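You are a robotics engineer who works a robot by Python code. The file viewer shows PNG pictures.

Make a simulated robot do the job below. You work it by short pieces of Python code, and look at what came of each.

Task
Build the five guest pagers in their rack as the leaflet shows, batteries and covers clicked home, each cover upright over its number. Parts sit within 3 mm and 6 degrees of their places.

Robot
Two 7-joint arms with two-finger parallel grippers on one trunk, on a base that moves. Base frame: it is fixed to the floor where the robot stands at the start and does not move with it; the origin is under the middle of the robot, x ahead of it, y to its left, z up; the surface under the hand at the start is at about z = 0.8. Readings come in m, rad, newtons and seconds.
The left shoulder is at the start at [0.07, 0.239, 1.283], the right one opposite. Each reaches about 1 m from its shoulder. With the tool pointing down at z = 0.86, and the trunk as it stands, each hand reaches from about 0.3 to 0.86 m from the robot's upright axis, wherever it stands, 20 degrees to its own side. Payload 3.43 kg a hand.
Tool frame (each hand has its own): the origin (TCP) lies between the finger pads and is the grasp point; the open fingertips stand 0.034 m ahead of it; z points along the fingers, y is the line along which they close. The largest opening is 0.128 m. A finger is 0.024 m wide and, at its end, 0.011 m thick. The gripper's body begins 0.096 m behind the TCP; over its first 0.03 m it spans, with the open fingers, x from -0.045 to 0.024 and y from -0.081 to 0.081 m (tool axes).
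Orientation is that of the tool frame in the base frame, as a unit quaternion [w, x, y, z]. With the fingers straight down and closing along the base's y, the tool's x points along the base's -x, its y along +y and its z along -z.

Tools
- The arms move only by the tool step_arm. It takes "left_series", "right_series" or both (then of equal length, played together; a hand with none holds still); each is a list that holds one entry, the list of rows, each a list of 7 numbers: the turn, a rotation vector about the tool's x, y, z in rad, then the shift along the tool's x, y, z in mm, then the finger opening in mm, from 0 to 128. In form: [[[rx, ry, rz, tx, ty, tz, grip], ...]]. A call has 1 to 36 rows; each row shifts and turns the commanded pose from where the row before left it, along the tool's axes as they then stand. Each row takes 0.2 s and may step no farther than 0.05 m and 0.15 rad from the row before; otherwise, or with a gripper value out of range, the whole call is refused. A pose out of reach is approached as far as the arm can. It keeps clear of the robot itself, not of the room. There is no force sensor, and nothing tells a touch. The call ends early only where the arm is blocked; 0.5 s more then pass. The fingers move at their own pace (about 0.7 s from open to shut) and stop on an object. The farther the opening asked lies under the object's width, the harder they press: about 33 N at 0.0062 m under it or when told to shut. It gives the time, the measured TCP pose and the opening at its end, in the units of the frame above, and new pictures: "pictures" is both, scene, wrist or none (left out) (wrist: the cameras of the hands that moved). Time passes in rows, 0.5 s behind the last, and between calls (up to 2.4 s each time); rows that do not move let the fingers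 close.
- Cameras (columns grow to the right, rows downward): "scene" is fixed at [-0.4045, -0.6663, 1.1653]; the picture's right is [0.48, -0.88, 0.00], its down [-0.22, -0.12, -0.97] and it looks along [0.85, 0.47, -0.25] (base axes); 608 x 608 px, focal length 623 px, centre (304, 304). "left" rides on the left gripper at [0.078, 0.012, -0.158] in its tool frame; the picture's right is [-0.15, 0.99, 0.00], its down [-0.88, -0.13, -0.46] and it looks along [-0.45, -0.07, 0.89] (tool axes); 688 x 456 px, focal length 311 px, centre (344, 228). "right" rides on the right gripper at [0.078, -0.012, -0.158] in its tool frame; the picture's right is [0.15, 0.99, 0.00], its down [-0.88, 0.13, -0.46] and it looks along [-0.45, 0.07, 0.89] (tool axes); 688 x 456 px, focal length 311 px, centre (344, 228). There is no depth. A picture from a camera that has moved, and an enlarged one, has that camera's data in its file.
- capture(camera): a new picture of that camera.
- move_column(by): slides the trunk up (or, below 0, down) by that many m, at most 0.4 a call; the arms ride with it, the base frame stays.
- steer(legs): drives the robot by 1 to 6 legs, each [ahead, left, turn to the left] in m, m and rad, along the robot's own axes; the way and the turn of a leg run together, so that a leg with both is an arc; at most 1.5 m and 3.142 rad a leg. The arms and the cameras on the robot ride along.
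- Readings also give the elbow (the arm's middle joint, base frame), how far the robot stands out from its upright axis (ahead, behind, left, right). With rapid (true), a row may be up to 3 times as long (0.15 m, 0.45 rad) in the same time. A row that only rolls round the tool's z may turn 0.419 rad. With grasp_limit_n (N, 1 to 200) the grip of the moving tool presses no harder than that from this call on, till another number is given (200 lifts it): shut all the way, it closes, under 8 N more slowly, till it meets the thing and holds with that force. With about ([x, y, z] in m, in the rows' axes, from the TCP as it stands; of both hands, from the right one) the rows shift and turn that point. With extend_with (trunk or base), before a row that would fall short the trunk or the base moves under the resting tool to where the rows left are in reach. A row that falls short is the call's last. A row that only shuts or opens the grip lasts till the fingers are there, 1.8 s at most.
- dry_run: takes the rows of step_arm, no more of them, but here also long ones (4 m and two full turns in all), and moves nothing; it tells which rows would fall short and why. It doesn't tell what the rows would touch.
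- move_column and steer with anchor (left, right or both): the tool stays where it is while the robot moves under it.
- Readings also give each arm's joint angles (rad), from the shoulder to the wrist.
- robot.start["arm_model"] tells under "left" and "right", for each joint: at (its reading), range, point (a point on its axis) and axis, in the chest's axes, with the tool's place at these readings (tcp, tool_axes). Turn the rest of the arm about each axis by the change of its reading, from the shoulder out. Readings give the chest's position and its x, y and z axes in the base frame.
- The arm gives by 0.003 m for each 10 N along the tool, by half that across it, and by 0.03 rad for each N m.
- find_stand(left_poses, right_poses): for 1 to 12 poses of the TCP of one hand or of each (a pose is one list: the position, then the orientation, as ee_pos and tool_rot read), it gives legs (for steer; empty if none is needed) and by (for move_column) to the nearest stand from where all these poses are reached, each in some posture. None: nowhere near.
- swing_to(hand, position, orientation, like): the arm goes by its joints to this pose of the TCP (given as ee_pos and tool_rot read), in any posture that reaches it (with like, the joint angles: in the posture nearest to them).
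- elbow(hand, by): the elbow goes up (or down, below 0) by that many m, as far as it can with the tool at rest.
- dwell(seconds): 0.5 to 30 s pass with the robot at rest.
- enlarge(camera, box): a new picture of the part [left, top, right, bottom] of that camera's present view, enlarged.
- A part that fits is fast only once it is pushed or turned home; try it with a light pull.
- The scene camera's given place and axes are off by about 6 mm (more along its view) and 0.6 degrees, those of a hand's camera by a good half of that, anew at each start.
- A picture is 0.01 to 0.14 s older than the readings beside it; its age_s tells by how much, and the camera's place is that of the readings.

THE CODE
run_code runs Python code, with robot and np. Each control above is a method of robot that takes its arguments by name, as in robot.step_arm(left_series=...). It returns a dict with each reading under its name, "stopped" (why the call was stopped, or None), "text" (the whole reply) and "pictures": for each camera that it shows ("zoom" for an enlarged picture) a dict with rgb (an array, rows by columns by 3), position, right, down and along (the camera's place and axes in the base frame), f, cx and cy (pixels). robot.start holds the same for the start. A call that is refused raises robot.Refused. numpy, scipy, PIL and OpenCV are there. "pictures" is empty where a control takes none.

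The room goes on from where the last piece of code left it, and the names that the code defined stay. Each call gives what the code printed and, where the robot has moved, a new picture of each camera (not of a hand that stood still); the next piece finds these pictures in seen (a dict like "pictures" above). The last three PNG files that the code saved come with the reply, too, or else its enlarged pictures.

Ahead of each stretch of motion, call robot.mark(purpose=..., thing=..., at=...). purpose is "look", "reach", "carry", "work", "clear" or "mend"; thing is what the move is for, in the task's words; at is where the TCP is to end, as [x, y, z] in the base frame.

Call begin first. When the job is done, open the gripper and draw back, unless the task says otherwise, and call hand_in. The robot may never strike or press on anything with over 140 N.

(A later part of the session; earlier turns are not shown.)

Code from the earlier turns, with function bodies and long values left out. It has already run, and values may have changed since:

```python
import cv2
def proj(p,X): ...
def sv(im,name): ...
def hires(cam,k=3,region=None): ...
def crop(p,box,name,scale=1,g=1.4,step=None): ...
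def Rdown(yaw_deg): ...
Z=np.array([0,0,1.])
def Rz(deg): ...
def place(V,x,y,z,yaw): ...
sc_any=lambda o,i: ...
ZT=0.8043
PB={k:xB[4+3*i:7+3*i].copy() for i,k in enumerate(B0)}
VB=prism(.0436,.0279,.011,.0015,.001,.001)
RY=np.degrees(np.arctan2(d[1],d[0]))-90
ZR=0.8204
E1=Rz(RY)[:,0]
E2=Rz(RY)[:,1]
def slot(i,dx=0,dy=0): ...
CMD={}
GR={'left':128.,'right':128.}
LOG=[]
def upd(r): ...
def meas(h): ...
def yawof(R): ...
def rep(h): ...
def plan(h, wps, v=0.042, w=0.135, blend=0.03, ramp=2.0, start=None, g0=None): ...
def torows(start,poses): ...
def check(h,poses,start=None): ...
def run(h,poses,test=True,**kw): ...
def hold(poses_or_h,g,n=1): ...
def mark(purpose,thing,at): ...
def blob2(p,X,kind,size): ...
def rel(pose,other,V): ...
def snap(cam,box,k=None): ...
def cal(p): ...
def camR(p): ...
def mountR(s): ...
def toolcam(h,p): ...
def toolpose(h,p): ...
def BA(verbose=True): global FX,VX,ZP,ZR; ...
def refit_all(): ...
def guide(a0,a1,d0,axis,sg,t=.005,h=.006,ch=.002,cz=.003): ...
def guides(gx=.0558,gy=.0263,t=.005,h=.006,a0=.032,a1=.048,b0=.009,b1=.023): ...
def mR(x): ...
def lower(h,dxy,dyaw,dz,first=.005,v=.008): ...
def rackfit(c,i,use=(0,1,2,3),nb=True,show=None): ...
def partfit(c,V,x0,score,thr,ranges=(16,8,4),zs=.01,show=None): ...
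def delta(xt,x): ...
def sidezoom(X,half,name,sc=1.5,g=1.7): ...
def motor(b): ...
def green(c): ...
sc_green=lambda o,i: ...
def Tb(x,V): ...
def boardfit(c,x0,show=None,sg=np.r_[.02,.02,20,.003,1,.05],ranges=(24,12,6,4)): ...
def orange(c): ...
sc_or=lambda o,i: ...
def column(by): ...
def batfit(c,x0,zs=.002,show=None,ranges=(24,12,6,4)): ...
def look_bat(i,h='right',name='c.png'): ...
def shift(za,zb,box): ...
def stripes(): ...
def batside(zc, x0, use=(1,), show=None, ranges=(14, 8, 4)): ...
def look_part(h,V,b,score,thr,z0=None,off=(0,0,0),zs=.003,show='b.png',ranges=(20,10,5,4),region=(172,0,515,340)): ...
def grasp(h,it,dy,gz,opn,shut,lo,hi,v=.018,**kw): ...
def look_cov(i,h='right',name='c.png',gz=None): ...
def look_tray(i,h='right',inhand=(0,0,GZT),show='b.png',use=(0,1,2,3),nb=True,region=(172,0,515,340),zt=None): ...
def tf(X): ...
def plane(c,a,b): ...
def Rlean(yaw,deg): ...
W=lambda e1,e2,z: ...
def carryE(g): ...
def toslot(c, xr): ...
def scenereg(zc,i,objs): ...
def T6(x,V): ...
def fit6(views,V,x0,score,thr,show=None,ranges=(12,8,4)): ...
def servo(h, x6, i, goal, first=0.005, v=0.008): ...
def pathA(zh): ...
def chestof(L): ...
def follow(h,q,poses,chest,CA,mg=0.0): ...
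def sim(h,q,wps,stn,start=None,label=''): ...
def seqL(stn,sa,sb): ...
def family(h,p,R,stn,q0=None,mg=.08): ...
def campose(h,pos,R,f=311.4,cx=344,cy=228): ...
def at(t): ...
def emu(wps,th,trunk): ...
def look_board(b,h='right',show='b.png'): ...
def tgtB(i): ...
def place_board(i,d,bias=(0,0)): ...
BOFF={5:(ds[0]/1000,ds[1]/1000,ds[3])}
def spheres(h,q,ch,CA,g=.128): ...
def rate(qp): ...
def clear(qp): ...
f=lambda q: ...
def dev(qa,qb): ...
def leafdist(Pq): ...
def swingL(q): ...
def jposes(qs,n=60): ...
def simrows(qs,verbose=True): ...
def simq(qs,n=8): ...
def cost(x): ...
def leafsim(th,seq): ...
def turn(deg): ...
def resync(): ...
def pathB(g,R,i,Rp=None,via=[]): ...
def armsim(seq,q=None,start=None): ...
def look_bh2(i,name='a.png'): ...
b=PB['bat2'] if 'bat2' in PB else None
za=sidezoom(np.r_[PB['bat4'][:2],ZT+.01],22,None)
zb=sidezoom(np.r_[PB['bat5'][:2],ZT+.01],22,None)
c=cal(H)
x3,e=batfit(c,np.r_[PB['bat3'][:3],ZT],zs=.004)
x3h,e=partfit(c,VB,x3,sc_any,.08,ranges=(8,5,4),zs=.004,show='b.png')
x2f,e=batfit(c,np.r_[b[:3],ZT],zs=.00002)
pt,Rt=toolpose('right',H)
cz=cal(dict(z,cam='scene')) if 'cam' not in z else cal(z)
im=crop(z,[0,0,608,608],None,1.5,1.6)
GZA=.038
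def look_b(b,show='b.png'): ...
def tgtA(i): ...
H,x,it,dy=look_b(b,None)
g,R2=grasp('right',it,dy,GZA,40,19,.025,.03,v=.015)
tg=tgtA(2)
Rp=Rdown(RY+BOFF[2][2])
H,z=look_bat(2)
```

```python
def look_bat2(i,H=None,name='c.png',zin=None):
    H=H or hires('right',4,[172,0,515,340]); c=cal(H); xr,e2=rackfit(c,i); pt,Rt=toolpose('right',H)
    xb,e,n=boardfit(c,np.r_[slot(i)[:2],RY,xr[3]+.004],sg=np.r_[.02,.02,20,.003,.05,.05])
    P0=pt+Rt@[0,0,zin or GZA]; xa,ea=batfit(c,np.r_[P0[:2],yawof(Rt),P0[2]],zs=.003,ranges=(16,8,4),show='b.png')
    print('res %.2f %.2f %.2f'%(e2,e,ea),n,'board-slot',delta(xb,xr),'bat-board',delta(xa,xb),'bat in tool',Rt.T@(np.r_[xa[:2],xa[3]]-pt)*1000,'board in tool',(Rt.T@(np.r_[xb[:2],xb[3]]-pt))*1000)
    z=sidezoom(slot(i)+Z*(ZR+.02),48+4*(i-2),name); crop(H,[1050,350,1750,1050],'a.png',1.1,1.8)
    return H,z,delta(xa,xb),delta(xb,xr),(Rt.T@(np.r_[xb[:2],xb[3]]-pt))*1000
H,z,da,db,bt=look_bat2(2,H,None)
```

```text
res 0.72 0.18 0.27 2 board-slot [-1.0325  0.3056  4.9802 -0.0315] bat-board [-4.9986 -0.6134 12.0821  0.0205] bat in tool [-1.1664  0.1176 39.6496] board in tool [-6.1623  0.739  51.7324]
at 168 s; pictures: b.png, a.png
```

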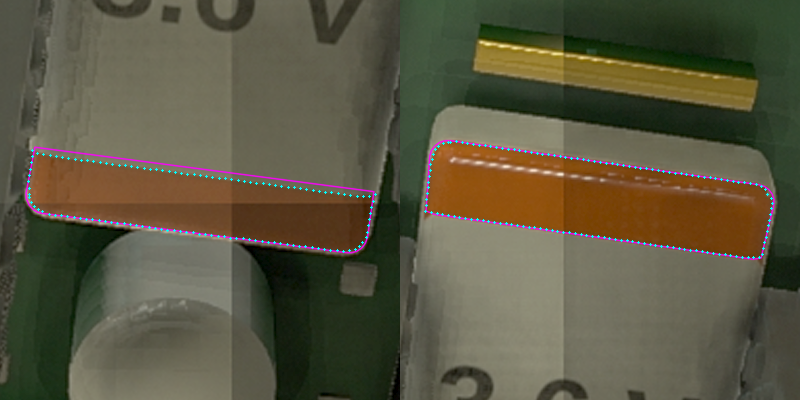

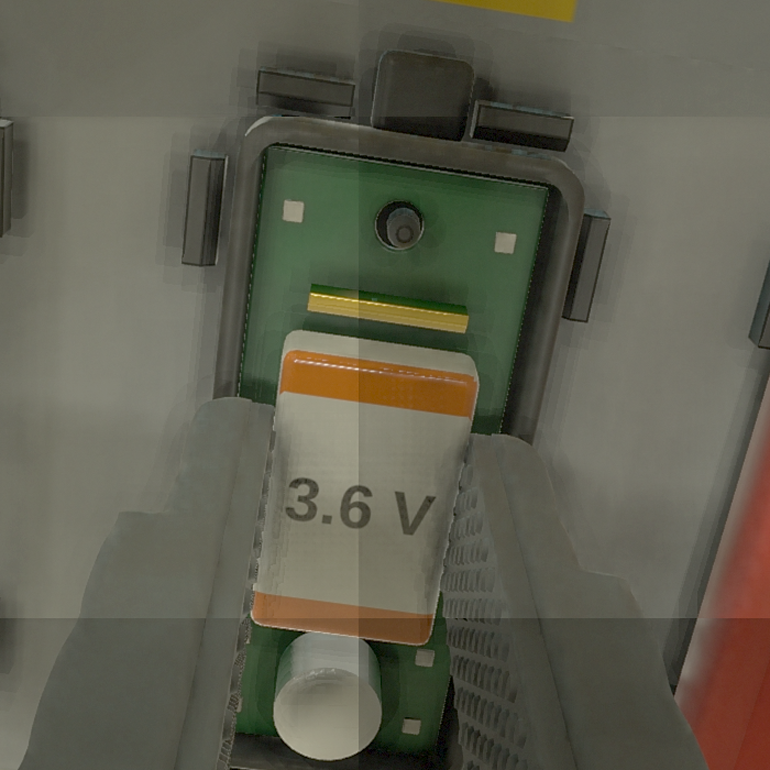

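```python
run('right',lower('right',(-.0002,.0006),0,.0125))
H,z,da,db,bt=look_bat2(2)
```

```text
t=169.5 right pos [0.2913 0.0233 0.8627] yaw -12.40 z [-0.0022 -0.0018 -1.    ] grip 0.0269 | meas-cmd mm [ 0.2 -0.9 -1.6] rot [-0.1   0.13  0.02]
   q [0.869, 0.607, -1.957, 2.332, -2.532, 1.482, -0.456] elbow [0.5364, -0.1988, 1.158] chest [0.0016, -0.0005, 1.4045] stopped None
res 0.75 0.17 0.72 2 board-slot [-1.0456  0.292   4.9302 -0.0694] bat-board [-5.6632 -0.1627  3.4133  0.1017] bat in tool [-0.1523  0.2073 36.3208] board in tool [-5.8126  0.3871 39.738 ]
at 169 s; pictures: scene, right, b.png, c.png, a.png
```

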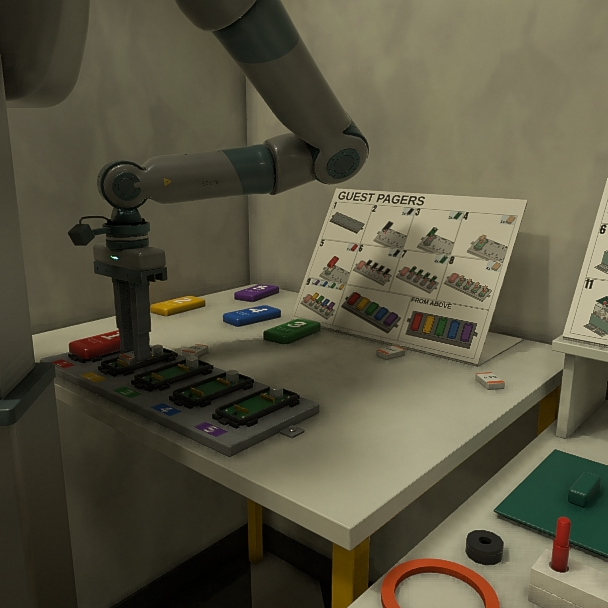

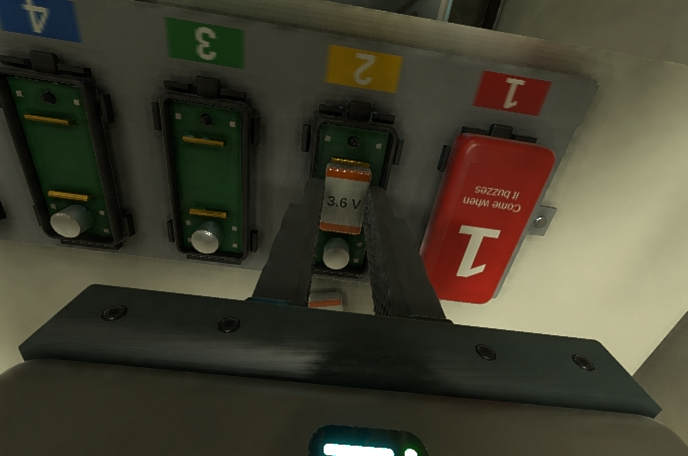

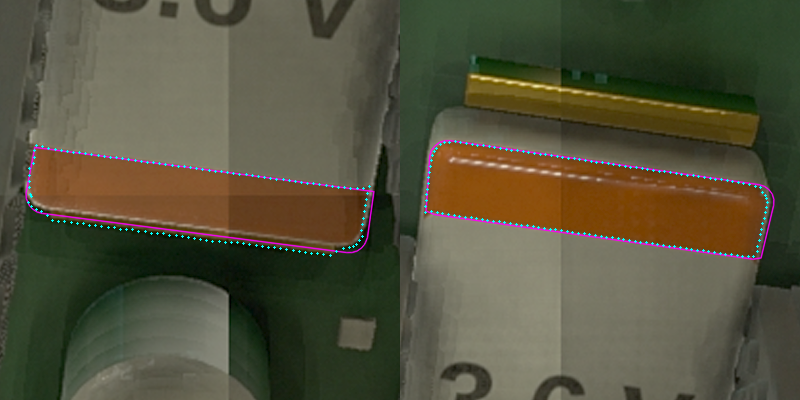

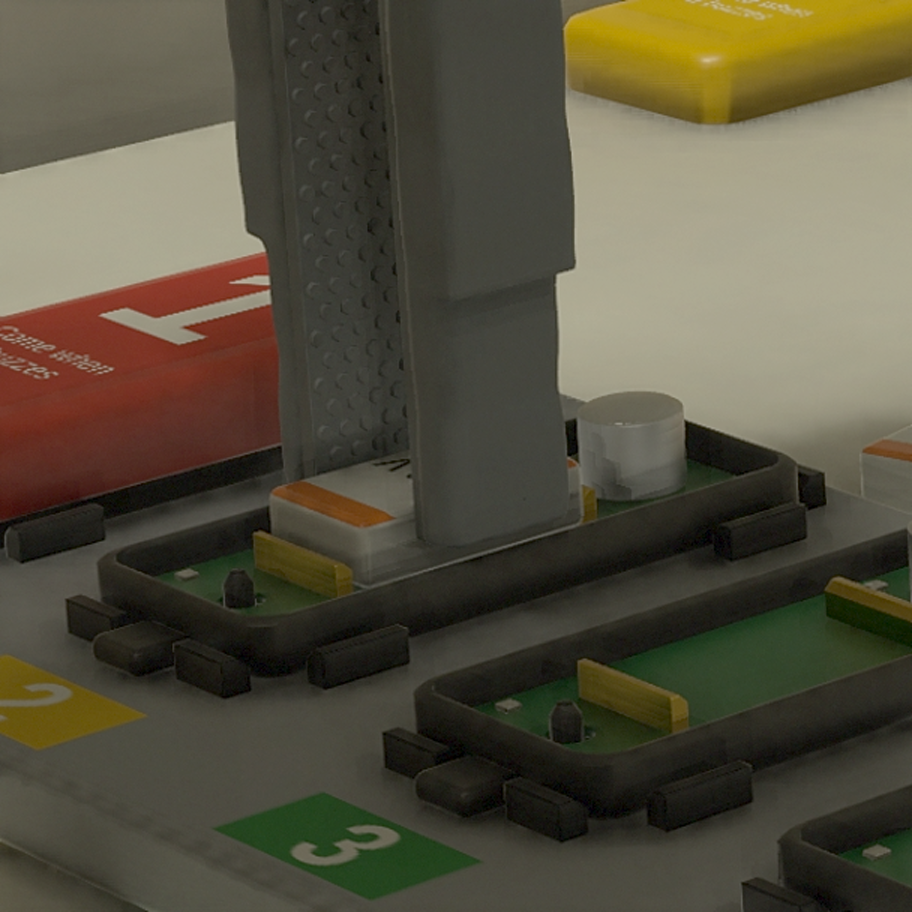

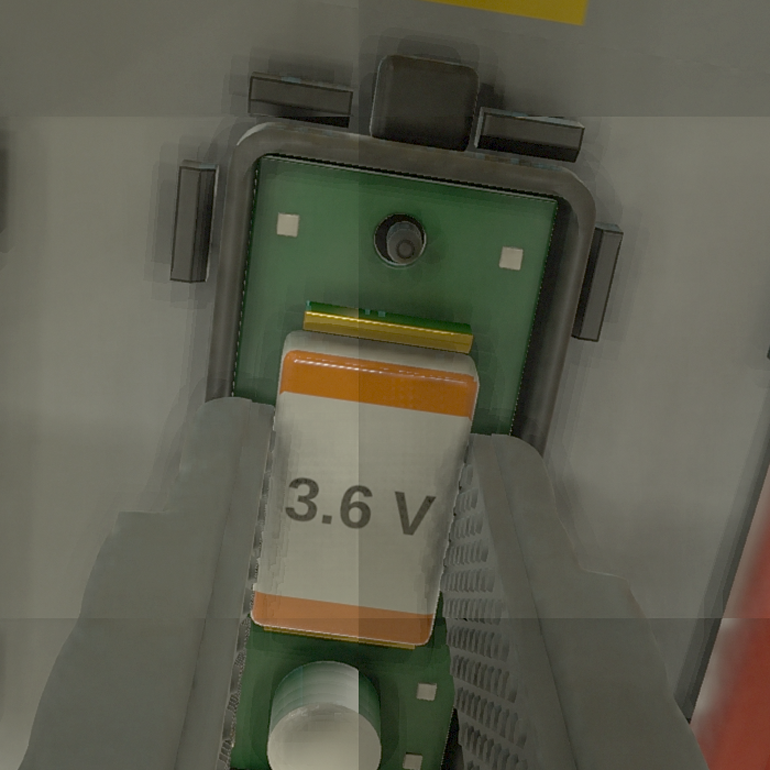

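```python
def pushpull(i,thing,push,pull,boxes,half):
    p,R=CMD['right']; g=GR['right']; X=slot(i)+Z*(ZR+.02); z0=sidezoom(X,half,None)
    mark('work',thing,p); run('right',plan('right',[(p-Z*push,R,g,.004)]),test=False); z1=sidezoom(X,half,None)
    run('right',plan('right',[(p-Z*(push-pull),R,g,.005)]),test=False); z2=sidezoom(X,half,None)
    cz=cal(dict(z0,cam='scene')); s=np.linalg.norm(proj(cz,X)-proj(cz,X+Z*.001))
    for nm,(P,r) in boxes.items():
        u,v=proj(cz,P); bx=[u-r,v-r,u+r,v+r]; a,qa=shift(z0,z1,bx); b_,qb=shift(z0,z2,bx)
        print(f'  {nm}: pushed up {-a[1]/s:.2f} side {a[0]/s:.2f} ({qa:.2f}); pulled up {-b_[1]/s:.2f} side {b_[0]/s:.2f} ({qb:.2f})')
    sv(np.hstack([crop(z,[30,150,578,500],None,1.2,1.8) for z in(z1,z2)]),'c.png'); return z0,z1,z2
def batboxes(i): return {'finger':(slot(i,-.019,-.024)+Z*(ZR+.017),14),'battery':(slot(i,-.028,.0)+Z*(ZR+.016),16),'motor':(slot(i,.036,-.005)+Z*(ZR+.0195),18),'front pad':(slot(i,-.0405,.014)+Z*(ZR+.006),9)}
zs_=pushpull(2,'battery of pager 2',.0098,.0125,batboxes(2),48)
H,z,da,db,bt=look_bat2(2,name=None)
```

```text
t=170.5 right pos [0.2908 0.0242 0.8618] yaw -12.40 z [ 0.  0. -1.] grip 0.0269 | meas-cmd mm [-0.3  0.   7.3] rot [0.   0.   0.02]
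   q [0.876, 0.606, -1.967, 2.327, -2.534, 1.47, -0.454] elbow [0.5385, -0.1993, 1.1582] chest [-0.0003, 0.0001, 1.4042] stopped None
t=171.8 right pos [0.2914 0.024  0.8655] yaw -12.40 z [-0.0022 -0.0018 -1.    ] grip 0.0269 | meas-cmd mm [ 0.3 -0.2 -1.5] rot [-0.1   0.13  0.02]
   q [0.88, 0.606, -1.965, 2.339, -2.527, 1.482, -0.447] elbow [0.5398, -0.1957, 1.1596] chest [0.0024, 0.0013, 1.404] stopped None
  finger: pushed up -0.82 side -0.49 (0.89); pulled up 1.53 side 0.14 (0.91)
  battery: pushed up -0.54 side -1.41 (0.87); pulled up 2.18 side -0.71 (0.89)
  motor: pushed up -0.33 side -0.20 (0.98); pulled up 2.39 side 0.18 (0.97)
  front pad: pushed up -0.27 side -0.02 (0.97); pulled up 2.59 side 0.08 (0.82)
res 0.68 0.17 0.72 2 board-slot [-1.0881 -0.2474  7.8417 -0.0757] bat-board [-5.7921 -0.2438  2.8066  0.1186] bat in tool [-0.1785 -0.2804 36.39  ] board in tool [-5.9681 -0.0216 39.2002]
at 172 s; pictures: scene, c.png, b.png, a.png
```

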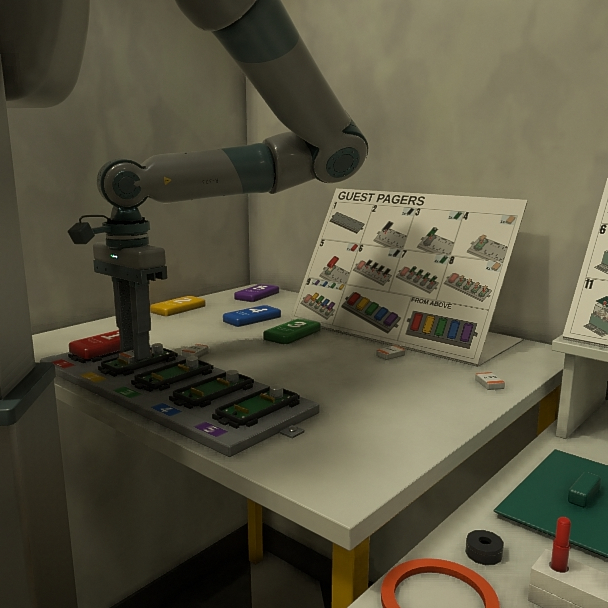

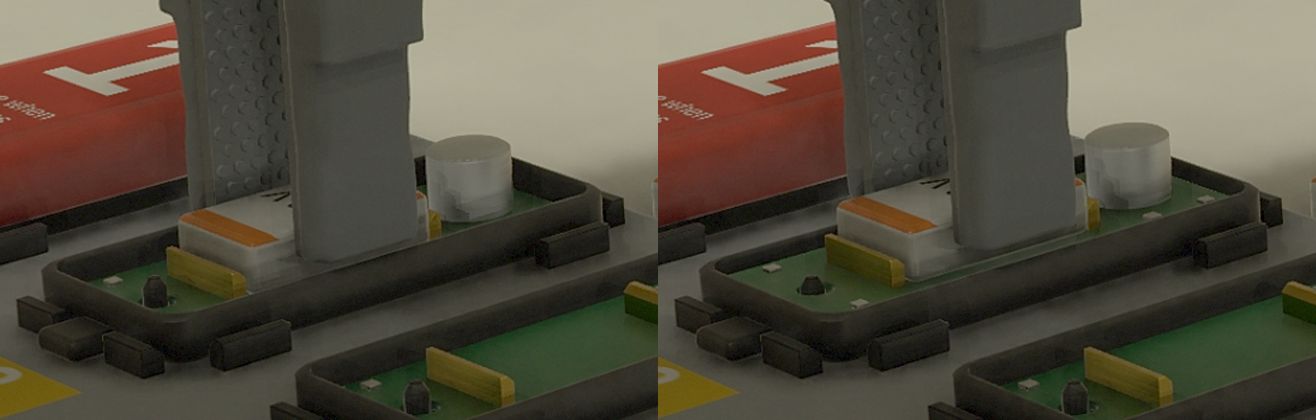

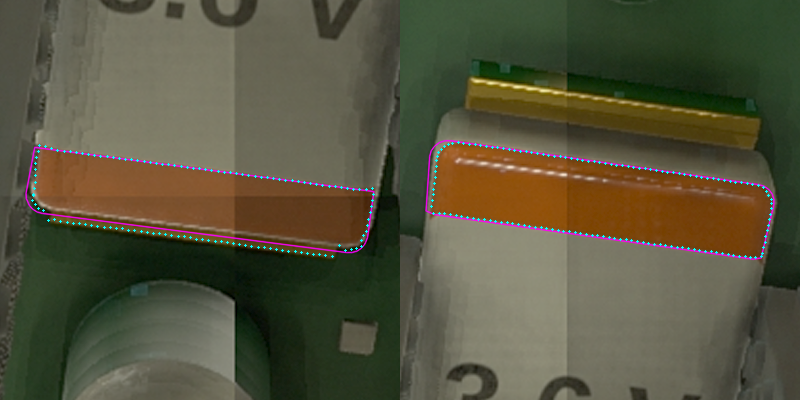

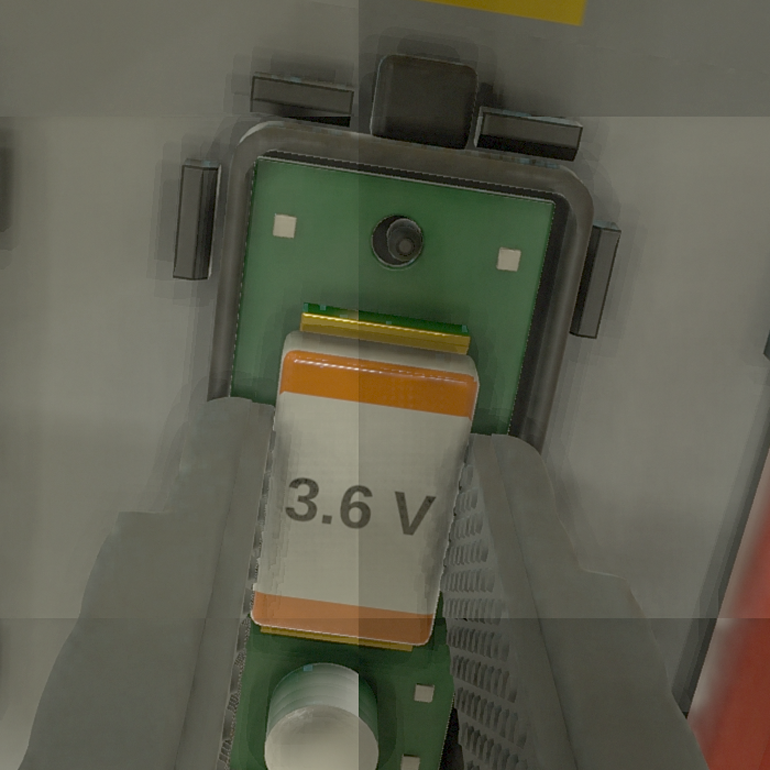

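```python
def setback(dz,opn,thing,dxy=(0,0)):
    p,R=CMD['right']; q=p-Z*dz+E1*dxy[0]+E2*dxy[1]; ps=plan('right',[(q,R,GR['right'],.004)]); run('right',ps,test=False)
    mark('clear',thing,q+Z*.03); run('right',hold('right',opn,1),test=False)
def reachA(b,thing,via=[],zt=.891):
    p,R=CMD['right']; Rb=Rdown(b[2]); g=np.r_[b[:2],ZT+GZA]
    go=plan('right',[(np.r_[p[:2],zt],R,GR['right'],.025)]+via+[(np.r_[g[:2],zt-.005],Rb,40),(g+Z*.022,Rb,40,.02)],blend=.02)
    mark('reach',thing,g); run('right',go); return look_b(b)
setback(.0035,36,'battery of pager 2',(0,.0005))
H,z,da,db,bt=look_bat2(2,name=None); FIN={2:db}
PB['bat3']=np.array([.4121,.0005,2.2])
H,x,it,dy=reachA(PB['bat3'],'battery for pager 3')
```

```text
t=172.7 right pos [0.2897 0.0227 0.8633] yaw -12.40 z [-0.0022 -0.0018 -1.    ] grip 0.0269 | meas-cmd mm [-1.5 -2.  -0.2] rot [-0.1   0.13  0.02]
   q [0.876, 0.606, -1.965, 2.33, -2.532, 1.477, -0.45] elbow [0.5388, -0.1947, 1.1566] chest [0.0025, 0.0013, 1.4041] stopped None
t=173.2 right pos [0.2916 0.0229 0.8603] yaw -12.40 z [-0.0024 -0.0038 -1.    ] grip 0.036 | meas-cmd mm [ 0.4 -1.8 -3.2] rot [-0.22  0.14  0.02]
   q [0.876, 0.606, -1.965, 2.328, -2.531, 1.475, -0.452] elbow [0.5389, -0.1945, 1.1548] chest [0.0025, 0.0014, 1.4041] stopped None
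res 0.73 0.16 0.78 4 board-slot [-1.1172 -0.1436  4.7432 -0.0859] bat-board [-5.9108 -0.2617  3.0227  0.0835] bat in tool [ 0.5606 -1.0234 35.7424] board in tool [-5.3482 -0.7359 38.7666]
t=175.6 right pos [ 0.4109 -0.001   0.8632] yaw 1.95 z [-0.006  -0.0021 -1.    ] grip 0.0398 | meas-cmd mm [-1.2 -1.5  0. ] rot [-0.12  0.34 -0.25]
   q [1.08, 0.812, -2.019, 2.208, -2.37, 1.201, -0.965] elbow [0.5746, -0.2587, 1.2426] chest [0.0029, 0.001, 1.4038] stopped None
batfit [0.412  0.0012 2.2406 0.8009] res 0.24 | hull [0.4111 0.001  2.2132 0.8029] res 0.42 | in tool [-0.0822  1.3937 59.5639] 0.35
at 176 s; pictures: scene, right, a.png, b.png
```

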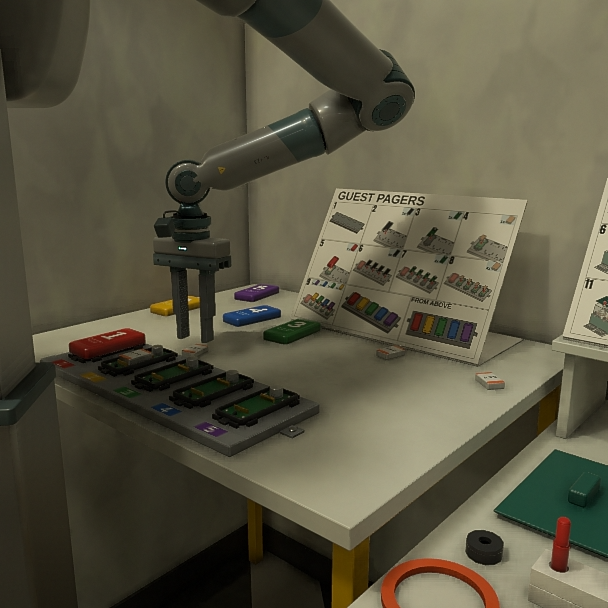

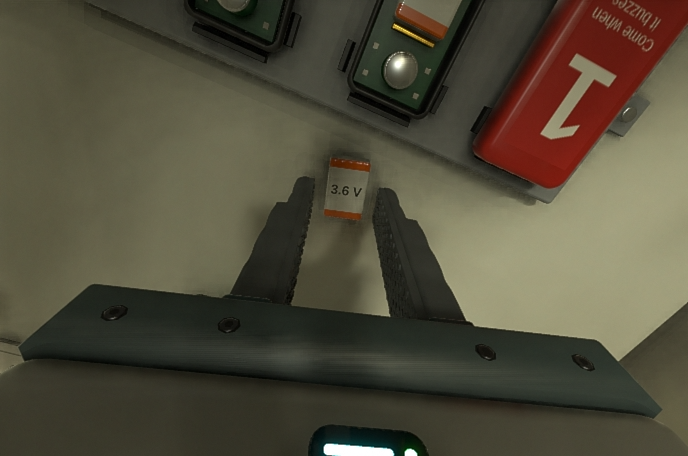

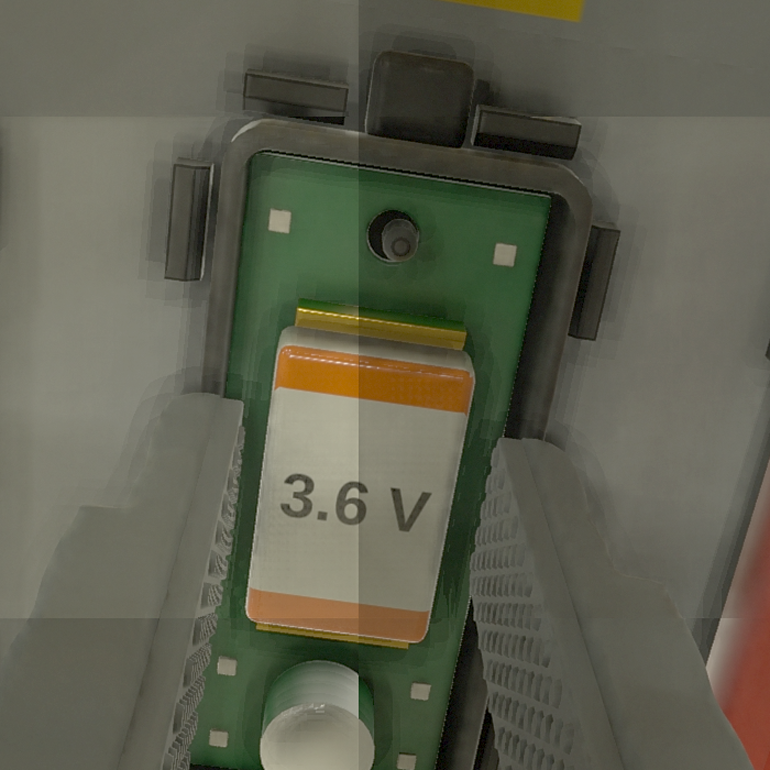

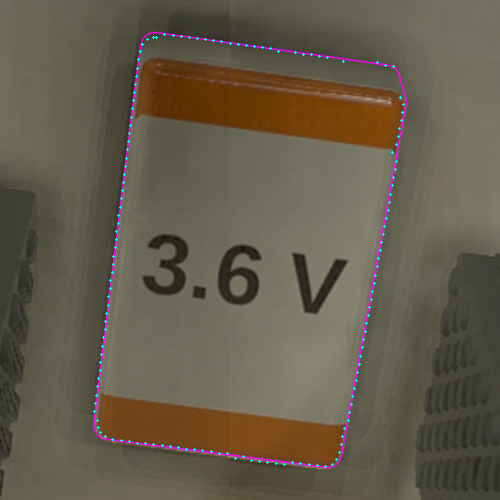

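```python
it[2]=.0593
g,R2=grasp('right',it,dy,GZA,40,19,.025,.03,v=.015)
tg=tgtA(3)+E2*.0004; Rp=Rdown(RY+BOFF[3][2])
mark('carry','battery for pager 3',tg-Z*.014)
run('right',plan('right',[(np.r_[g[:2],.893],R2,19,.025),(np.r_[tg[:2],.893],Rp,19),(tg,Rp,19,.015)],blend=.02))
H,z,da,db,bt=look_bat2(3)
```

```text
t=177.1 right pos [0.4101 0.0021 0.8417] yaw 2.41 z [ 0.0001 -0.006  -1.    ] grip 0.027 | meas-cmd mm [-2.   0.2 -0.2] rot [-0.34 -0.01 -0.15]
   q [1.047, 0.789, -2.023, 2.157, -2.396, 1.18, -0.974] elbow [0.5747, -0.2554, 1.2292] chest [0.0029, 0.0011, 1.4038] stopped None
t=179.0 right pos [ 0.2862 -0.0574  0.8908] yaw -10.90 z [-0.0024 -0.0038 -1.    ] grip 0.027 | meas-cmd mm [14.4  6.8 14. ] rot [-0.22  0.14  1.38]
   q [0.848, 0.787, -2.042, 2.51, -2.663, 1.501, -0.475] elbow [0.5392, -0.2754, 1.1824] chest [0.0011, -0.0004, 1.4045] stopped None
res 0.49 0.20 0.29 2 board-slot [-0.7647  0.1477  4.2666  0.11  ] bat-board [ 7.1336  9.6988 27.8034  1.2579] bat in tool [-1.3014  0.1563 40.4353] board in tool [ 6.0726 -9.3059 68.2575]
at 179 s; pictures: scene, right, b.png, c.png, a.png
```

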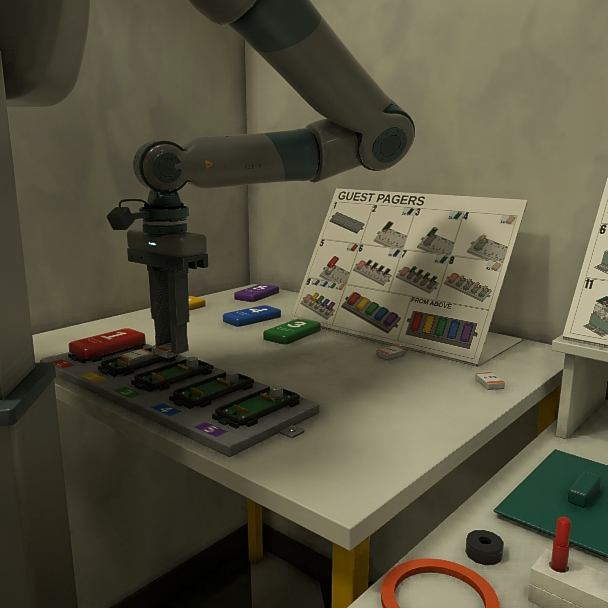

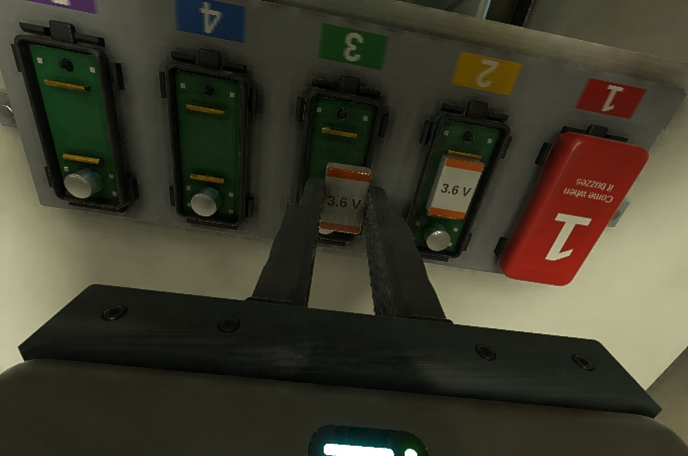

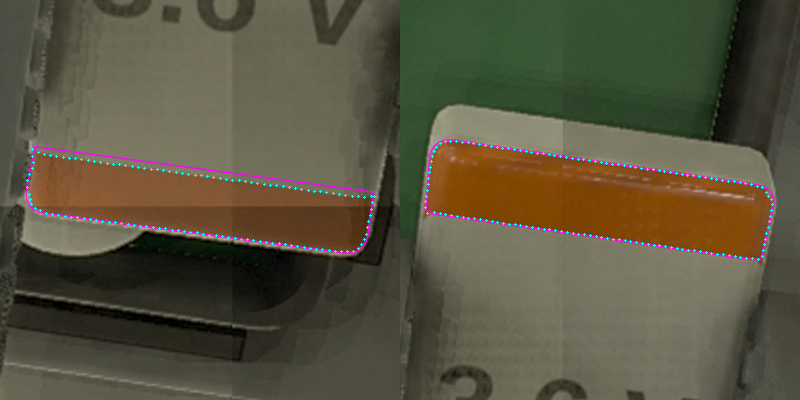

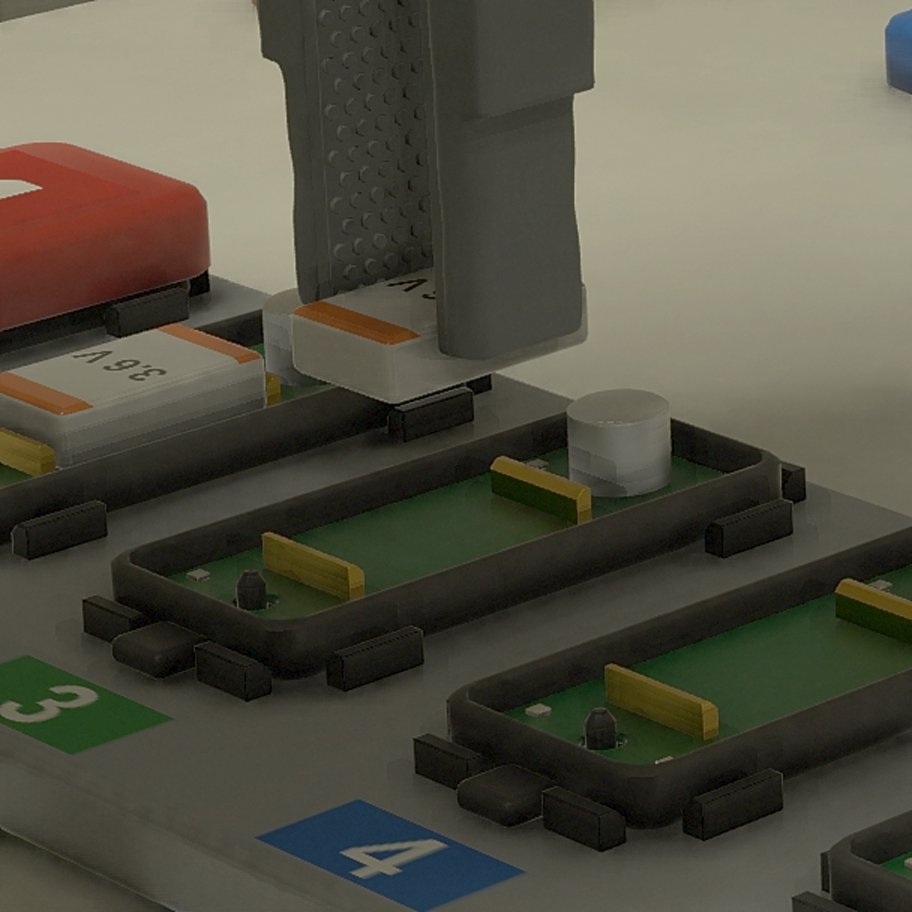

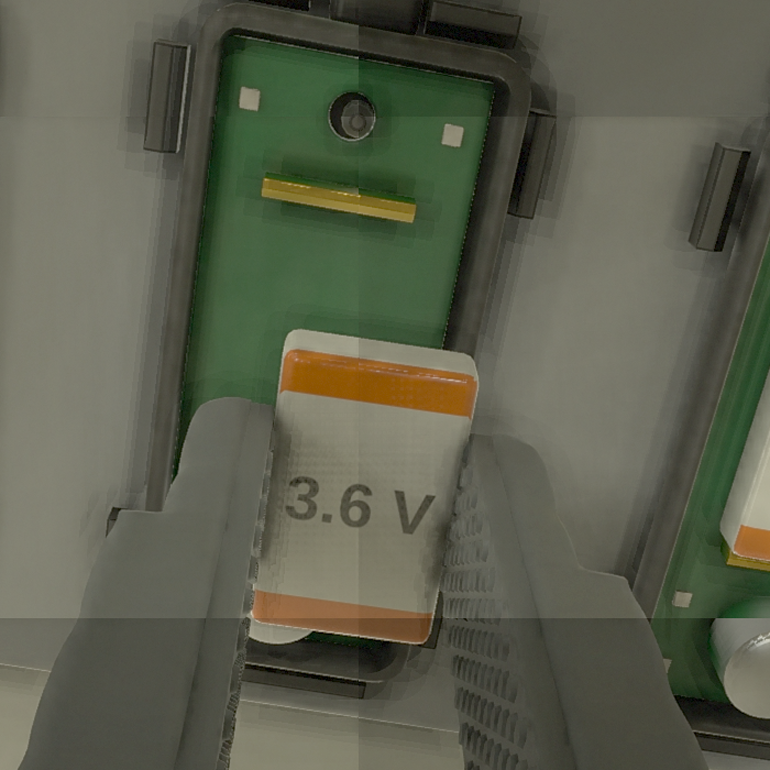

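```python
print({k:v for k,v in LOG[-1].items() if 'left' not in k})
print([ (j['range']) for j in robot.start['arm_model']['right']['joints']] if 'joints' in robot.start['arm_model']['right'] else robot.start['arm_model']['right'])
ps=plan('right',[(np.r_[g[:2],.893],R2,19,.025),(np.r_[tg[:2],.893],Rp,19),(tg,Rp,19,.015)],blend=.02,start=(g,R2))
for a in ps: print(a[0],yawof(a[1]))
print(meas('right')[0],toolpose('right',H)[0])
```

```text
{'stopped': None, 't': 179.0, 'right_ee_pos': [0.2862, -0.0574, 0.8908], 'right_tool_rot': [-0.001, 0.095, 0.996, -0.002], 'right_grip_width': 0.027, 'right_joint angles': [0.848, 0.787, -2.042, 2.51, -2.663, 1.501, -0.475], 'right_elbow': [0.5392, -0.2754, 1.1824], 'right hand out of reach, approached as far as the arm can': 'row 6 (row 6: joint 4 at its end (1 is at the shoulder); short by 0.005 m and 0.0 rad)', "right joints allow a turn about the tool's z of": [4.363, -2.967], 'robot x, y, heading': [0.0016, -0.0012, 0.576], 'stands out': [0.385, 0.299, 0.359, 0.604], 'chest position': [0.0011, -0.0004, 1.4045], 'chest axes': [[0.8392, 0.5439, -0.0012], [-0.5439, 0.8392, 0.0006], [0.0013, 0.0001, 1.0]]}
{'at': [1.32034, 0.78924, -1.21527, 2.22337, -1.60972, 1.81567, -1.74358], 'range': [[-1.15192, 2.96706], [-0.40143, 2.56563], [-2.56563, 2.56563], [0.03491, 2.51327], [-2.86234, 2.86234], [-2.00713, 2.00713], [-3.00197, 3.00197]], 'point': [[0.0641, -0.1621, 0.0008], [0.0641, -0.2382, 0.0009], [0.1519, -0.3295, -0.0211], [0.3806, -0.5208, -0.0666], [0.4306, -0.4232, -0.0414], [0.4684, -0.2044, 0.0142], [0.4689, -0.2044, -0.0408]], 'axis': [[0.0, -1.0, 0.001], [-0.2435, -0.0009, -0.9699], [0.6832, -0.71, -0.1708], [-0.0114, -0.2442, 0.9696], [0.1653, 0.9559, 0.2427], [-0.985, 0.1724, -0.0083], [0.0082, -0.0012, -1.0]], 'slides': [False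, False, False, False, False, False, False], 'tcp': [0.4704, -0.2046, -0.2218], 'tool_axes': [[-1.0, 0.0004, -0.0082], [0.0004, 1.0, -0.0012], [0.0082, -0.0012, -1.0]]}
[0.4121 0.0019 0.8511] 2.554639584450028
[0.4121 0.0019 0.8728] 2.554639584450028
[ 0.3959 -0.0057  0.8929] 0.8476786534216694
[ 0.3581 -0.0236  0.893 ] -3.15559493710288
[ 0.3203 -0.0414  0.893 ] -7.153464925122655
[ 0.2824 -0.0592  0.893 ] -11.151334913142438
[ 0.2718 -0.0642  0.8823] -12.274360906219254
[ 0.2718 -0.0642  0.8768] -12.274360906219254
[ 0.2862 -0.0574  0.8908] [ 0.2866 -0.058   0.8928]
at 179 s; pictures: none, as the robot has not moved
```

```python
def run(h,poses,test=True,**kw):
    if test:
        t=check(h,poses)
        if 'every row is in reach' not in t: print('NOT RUN:',t); raise RuntimeError('dry run')
    for i in range(0,len(poses),36):
        ch=poses[i:i+36]
        r=robot.step_arm(**{h+'_series':[torows(CMD[h],ch)]},**kw); upd(r); CMD[h]=(ch[-1][0].copy(),ch[-1][1].copy()); GR[h]=ch[-1][2]
        short=[(k,v) for k,v in r.items() if 'out of reach' in k]
        if r['stopped'] or short: print('STOPPED',r['stopped'],short); rep(h); raise RuntimeError('stopped')
    rep(h); return r
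CMD['right']=(np.array([.2866,-.0572,.8935]),Rdown(-11.0))
p,R=CMD['right']; dxy=E1*(-5.0-da[0])/1000+E2*(-da[1])/1000; tg=p+dxy-Z*(da[2]-12.0)/1000; Rp=Rz(-da[3])@R
print(tg); ps=plan('right',[(tg,Rp,19,.012)]); armsim([('hover',ps)])
run('right',ps); H,z,da,db,bt=look_bat2(3)
```

```text
[ 0.2727 -0.0641  0.8777]
  hover err 3 forearm, body, wrist, camera to leaflet; back; wall [0.209 0.378 0.395 0.496 0.54  0.374] q [ 0.8   0.79 -2.05  2.48 -2.71  1.49 -0.45]
t=180.2 right pos [ 0.272  -0.0636  0.8753] yaw -11.94 z [-0.0066 -0.0053 -1.    ] grip 0.027 | meas-cmd mm [-0.7  0.5 -2.4] rot [-0.3   0.38  0.32]
   q [0.796, 0.778, -2.054, 2.485, -2.719, 1.496, -0.45] elbow [0.525, -0.2775, 1.1664] chest [0.0008, -0.0005, 1.4045] stopped None
res 0.80 0.17 0.26 4 board-slot [-0.6615  0.0423  4.4617  0.0906] bat-board [-4.6852  0.4156 11.7149  0.1766] bat in tool [-1.4653  0.1872 40.727 ] board in tool [-6.1921 -0.2192 52.4256]
at 180 s; pictures: scene, right, b.png, c.png, a.png
```

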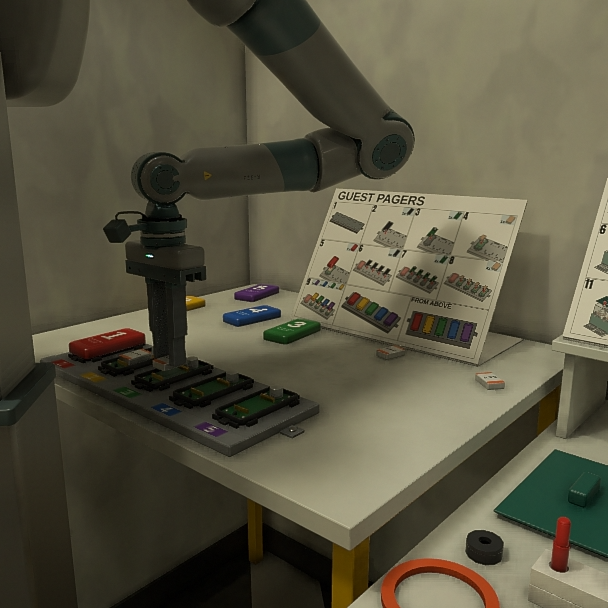

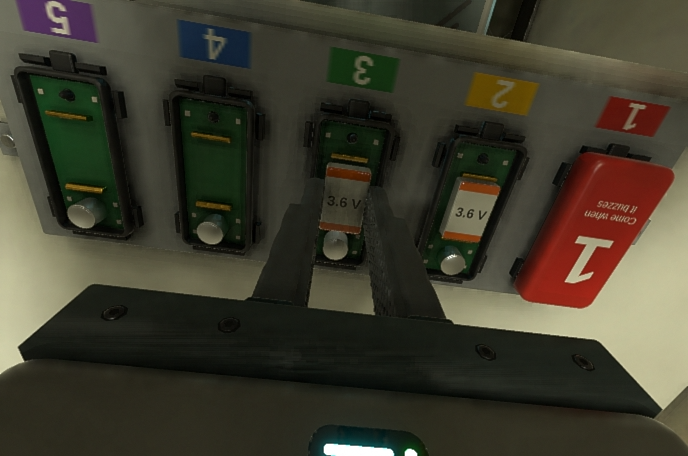

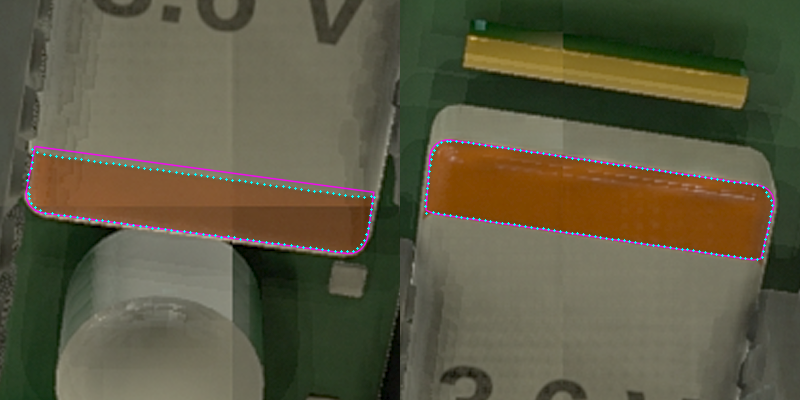

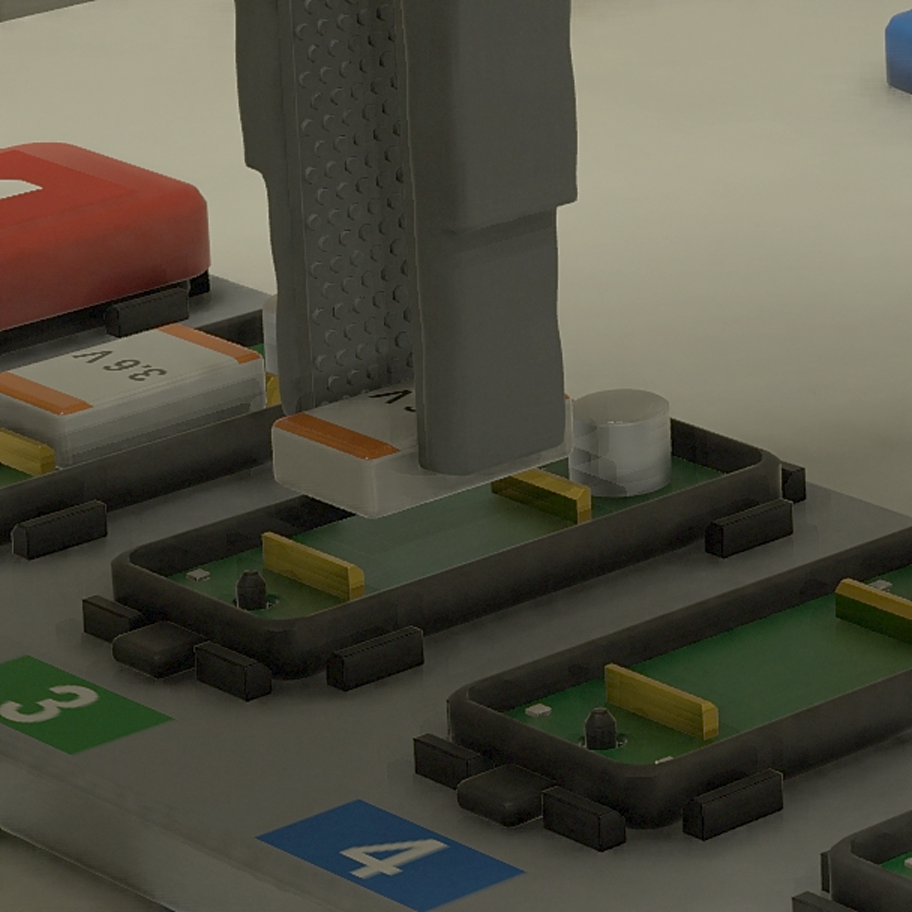

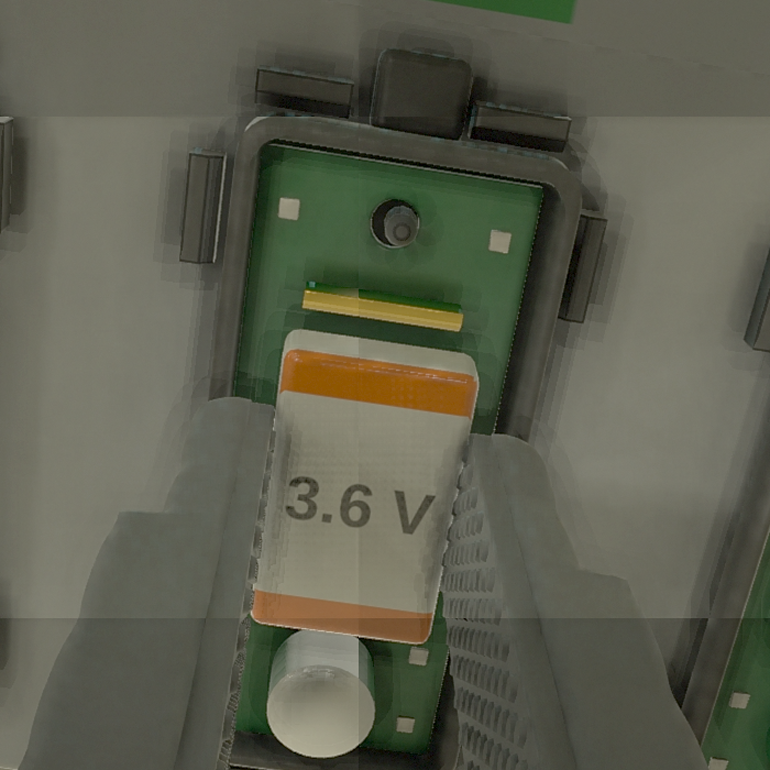

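```python
run('right',lower('right',(-.0002,-.0004),-.15,.0128))
H,z,da,db,bt=look_bat2(3,name=None)
assert abs(bt[0]+5.9)<.8 and bt[2]<41 and abs(da[1])<1, 'not between the clips'
zs_=pushpull(3,'battery of pager 3',.0098,.0125,batboxes(3),52)
H,z,da,db,bt=look_bat2(3,name=None)
```

```text
t=181.3 right pos [ 0.2709 -0.0647  0.863 ] yaw -12.52 z [ 0.  0. -1.] grip 0.027 | meas-cmd mm [-1.5 -0.3 -1.9] rot [ 0.    0.   -0.11]
   q [0.773, 0.777, -2.058, 2.454, -2.749, 1.477, -0.449] elbow [0.5226, -0.28, 1.1587] chest [0.0008, -0.0005, 1.4045] stopped None
res 0.56 0.16 0.26 3 board-slot [-0.6241  0.0071  4.3084  0.0493] bat-board [-5.3337 -0.7096 -0.4751 -0.3371] bat in tool [-1.2613  0.1261 40.4243] board in tool [-6.5958  0.8405 39.9645]
t=182.3 right pos [ 0.2717 -0.0632  0.8627] yaw -12.52 z [ 0.0022  0.0018 -1.    ] grip 0.0268 | meas-cmd mm [-0.7  1.2  7.6] rot [ 0.1  -0.13 -0.11]
   q [0.773, 0.778, -2.054, 2.45, -2.747, 1.473, -0.452] elbow [0.5247, -0.2804, 1.162] chest [0.0003, 0.0005, 1.4056] stopped None
t=183.6 right pos [ 0.2721 -0.0648  0.8651] yaw -12.52 z [ 0.0002  0.002  -1.    ] grip 0.0267 | meas-cmd mm [-0.3 -0.4 -2.5] rot [ 0.11 -0.01 -0.11]
   q [0.773, 0.78, -2.053, 2.461, -2.745, 1.482, -0.45] elbow [0.5246, -0.2797, 1.162] chest [0.0012, -0.0007, 1.4046] stopped None
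  finger: pushed up -0.23 side -0.24 (0.88); pulled up 1.95 side 0.72 (0.85)
  battery: pushed up -0.27 side 0.01 (0.95); pulled up 2.74 side -0.24 (0.94)
  motor: pushed up -0.47 side -0.04 (0.95); pulled up 2.10 side 0.24 (0.92)
  front pad: pushed up -0.32 side -0.11 (0.88); pulled up 2.26 side 0.43 (0.77)
res 0.53 0.22 0.76 4 board-slot [-0.4649 -0.6945  6.7453  0.0732] bat-board [-5.8048  0.1176  2.9595 -0.2817] bat in tool [-0.3498  0.0957 37.0586] board in tool [-6.1513 -0.0193 40.0247]
at 184 s; pictures: scene, right, c.png, b.png, a.png
```

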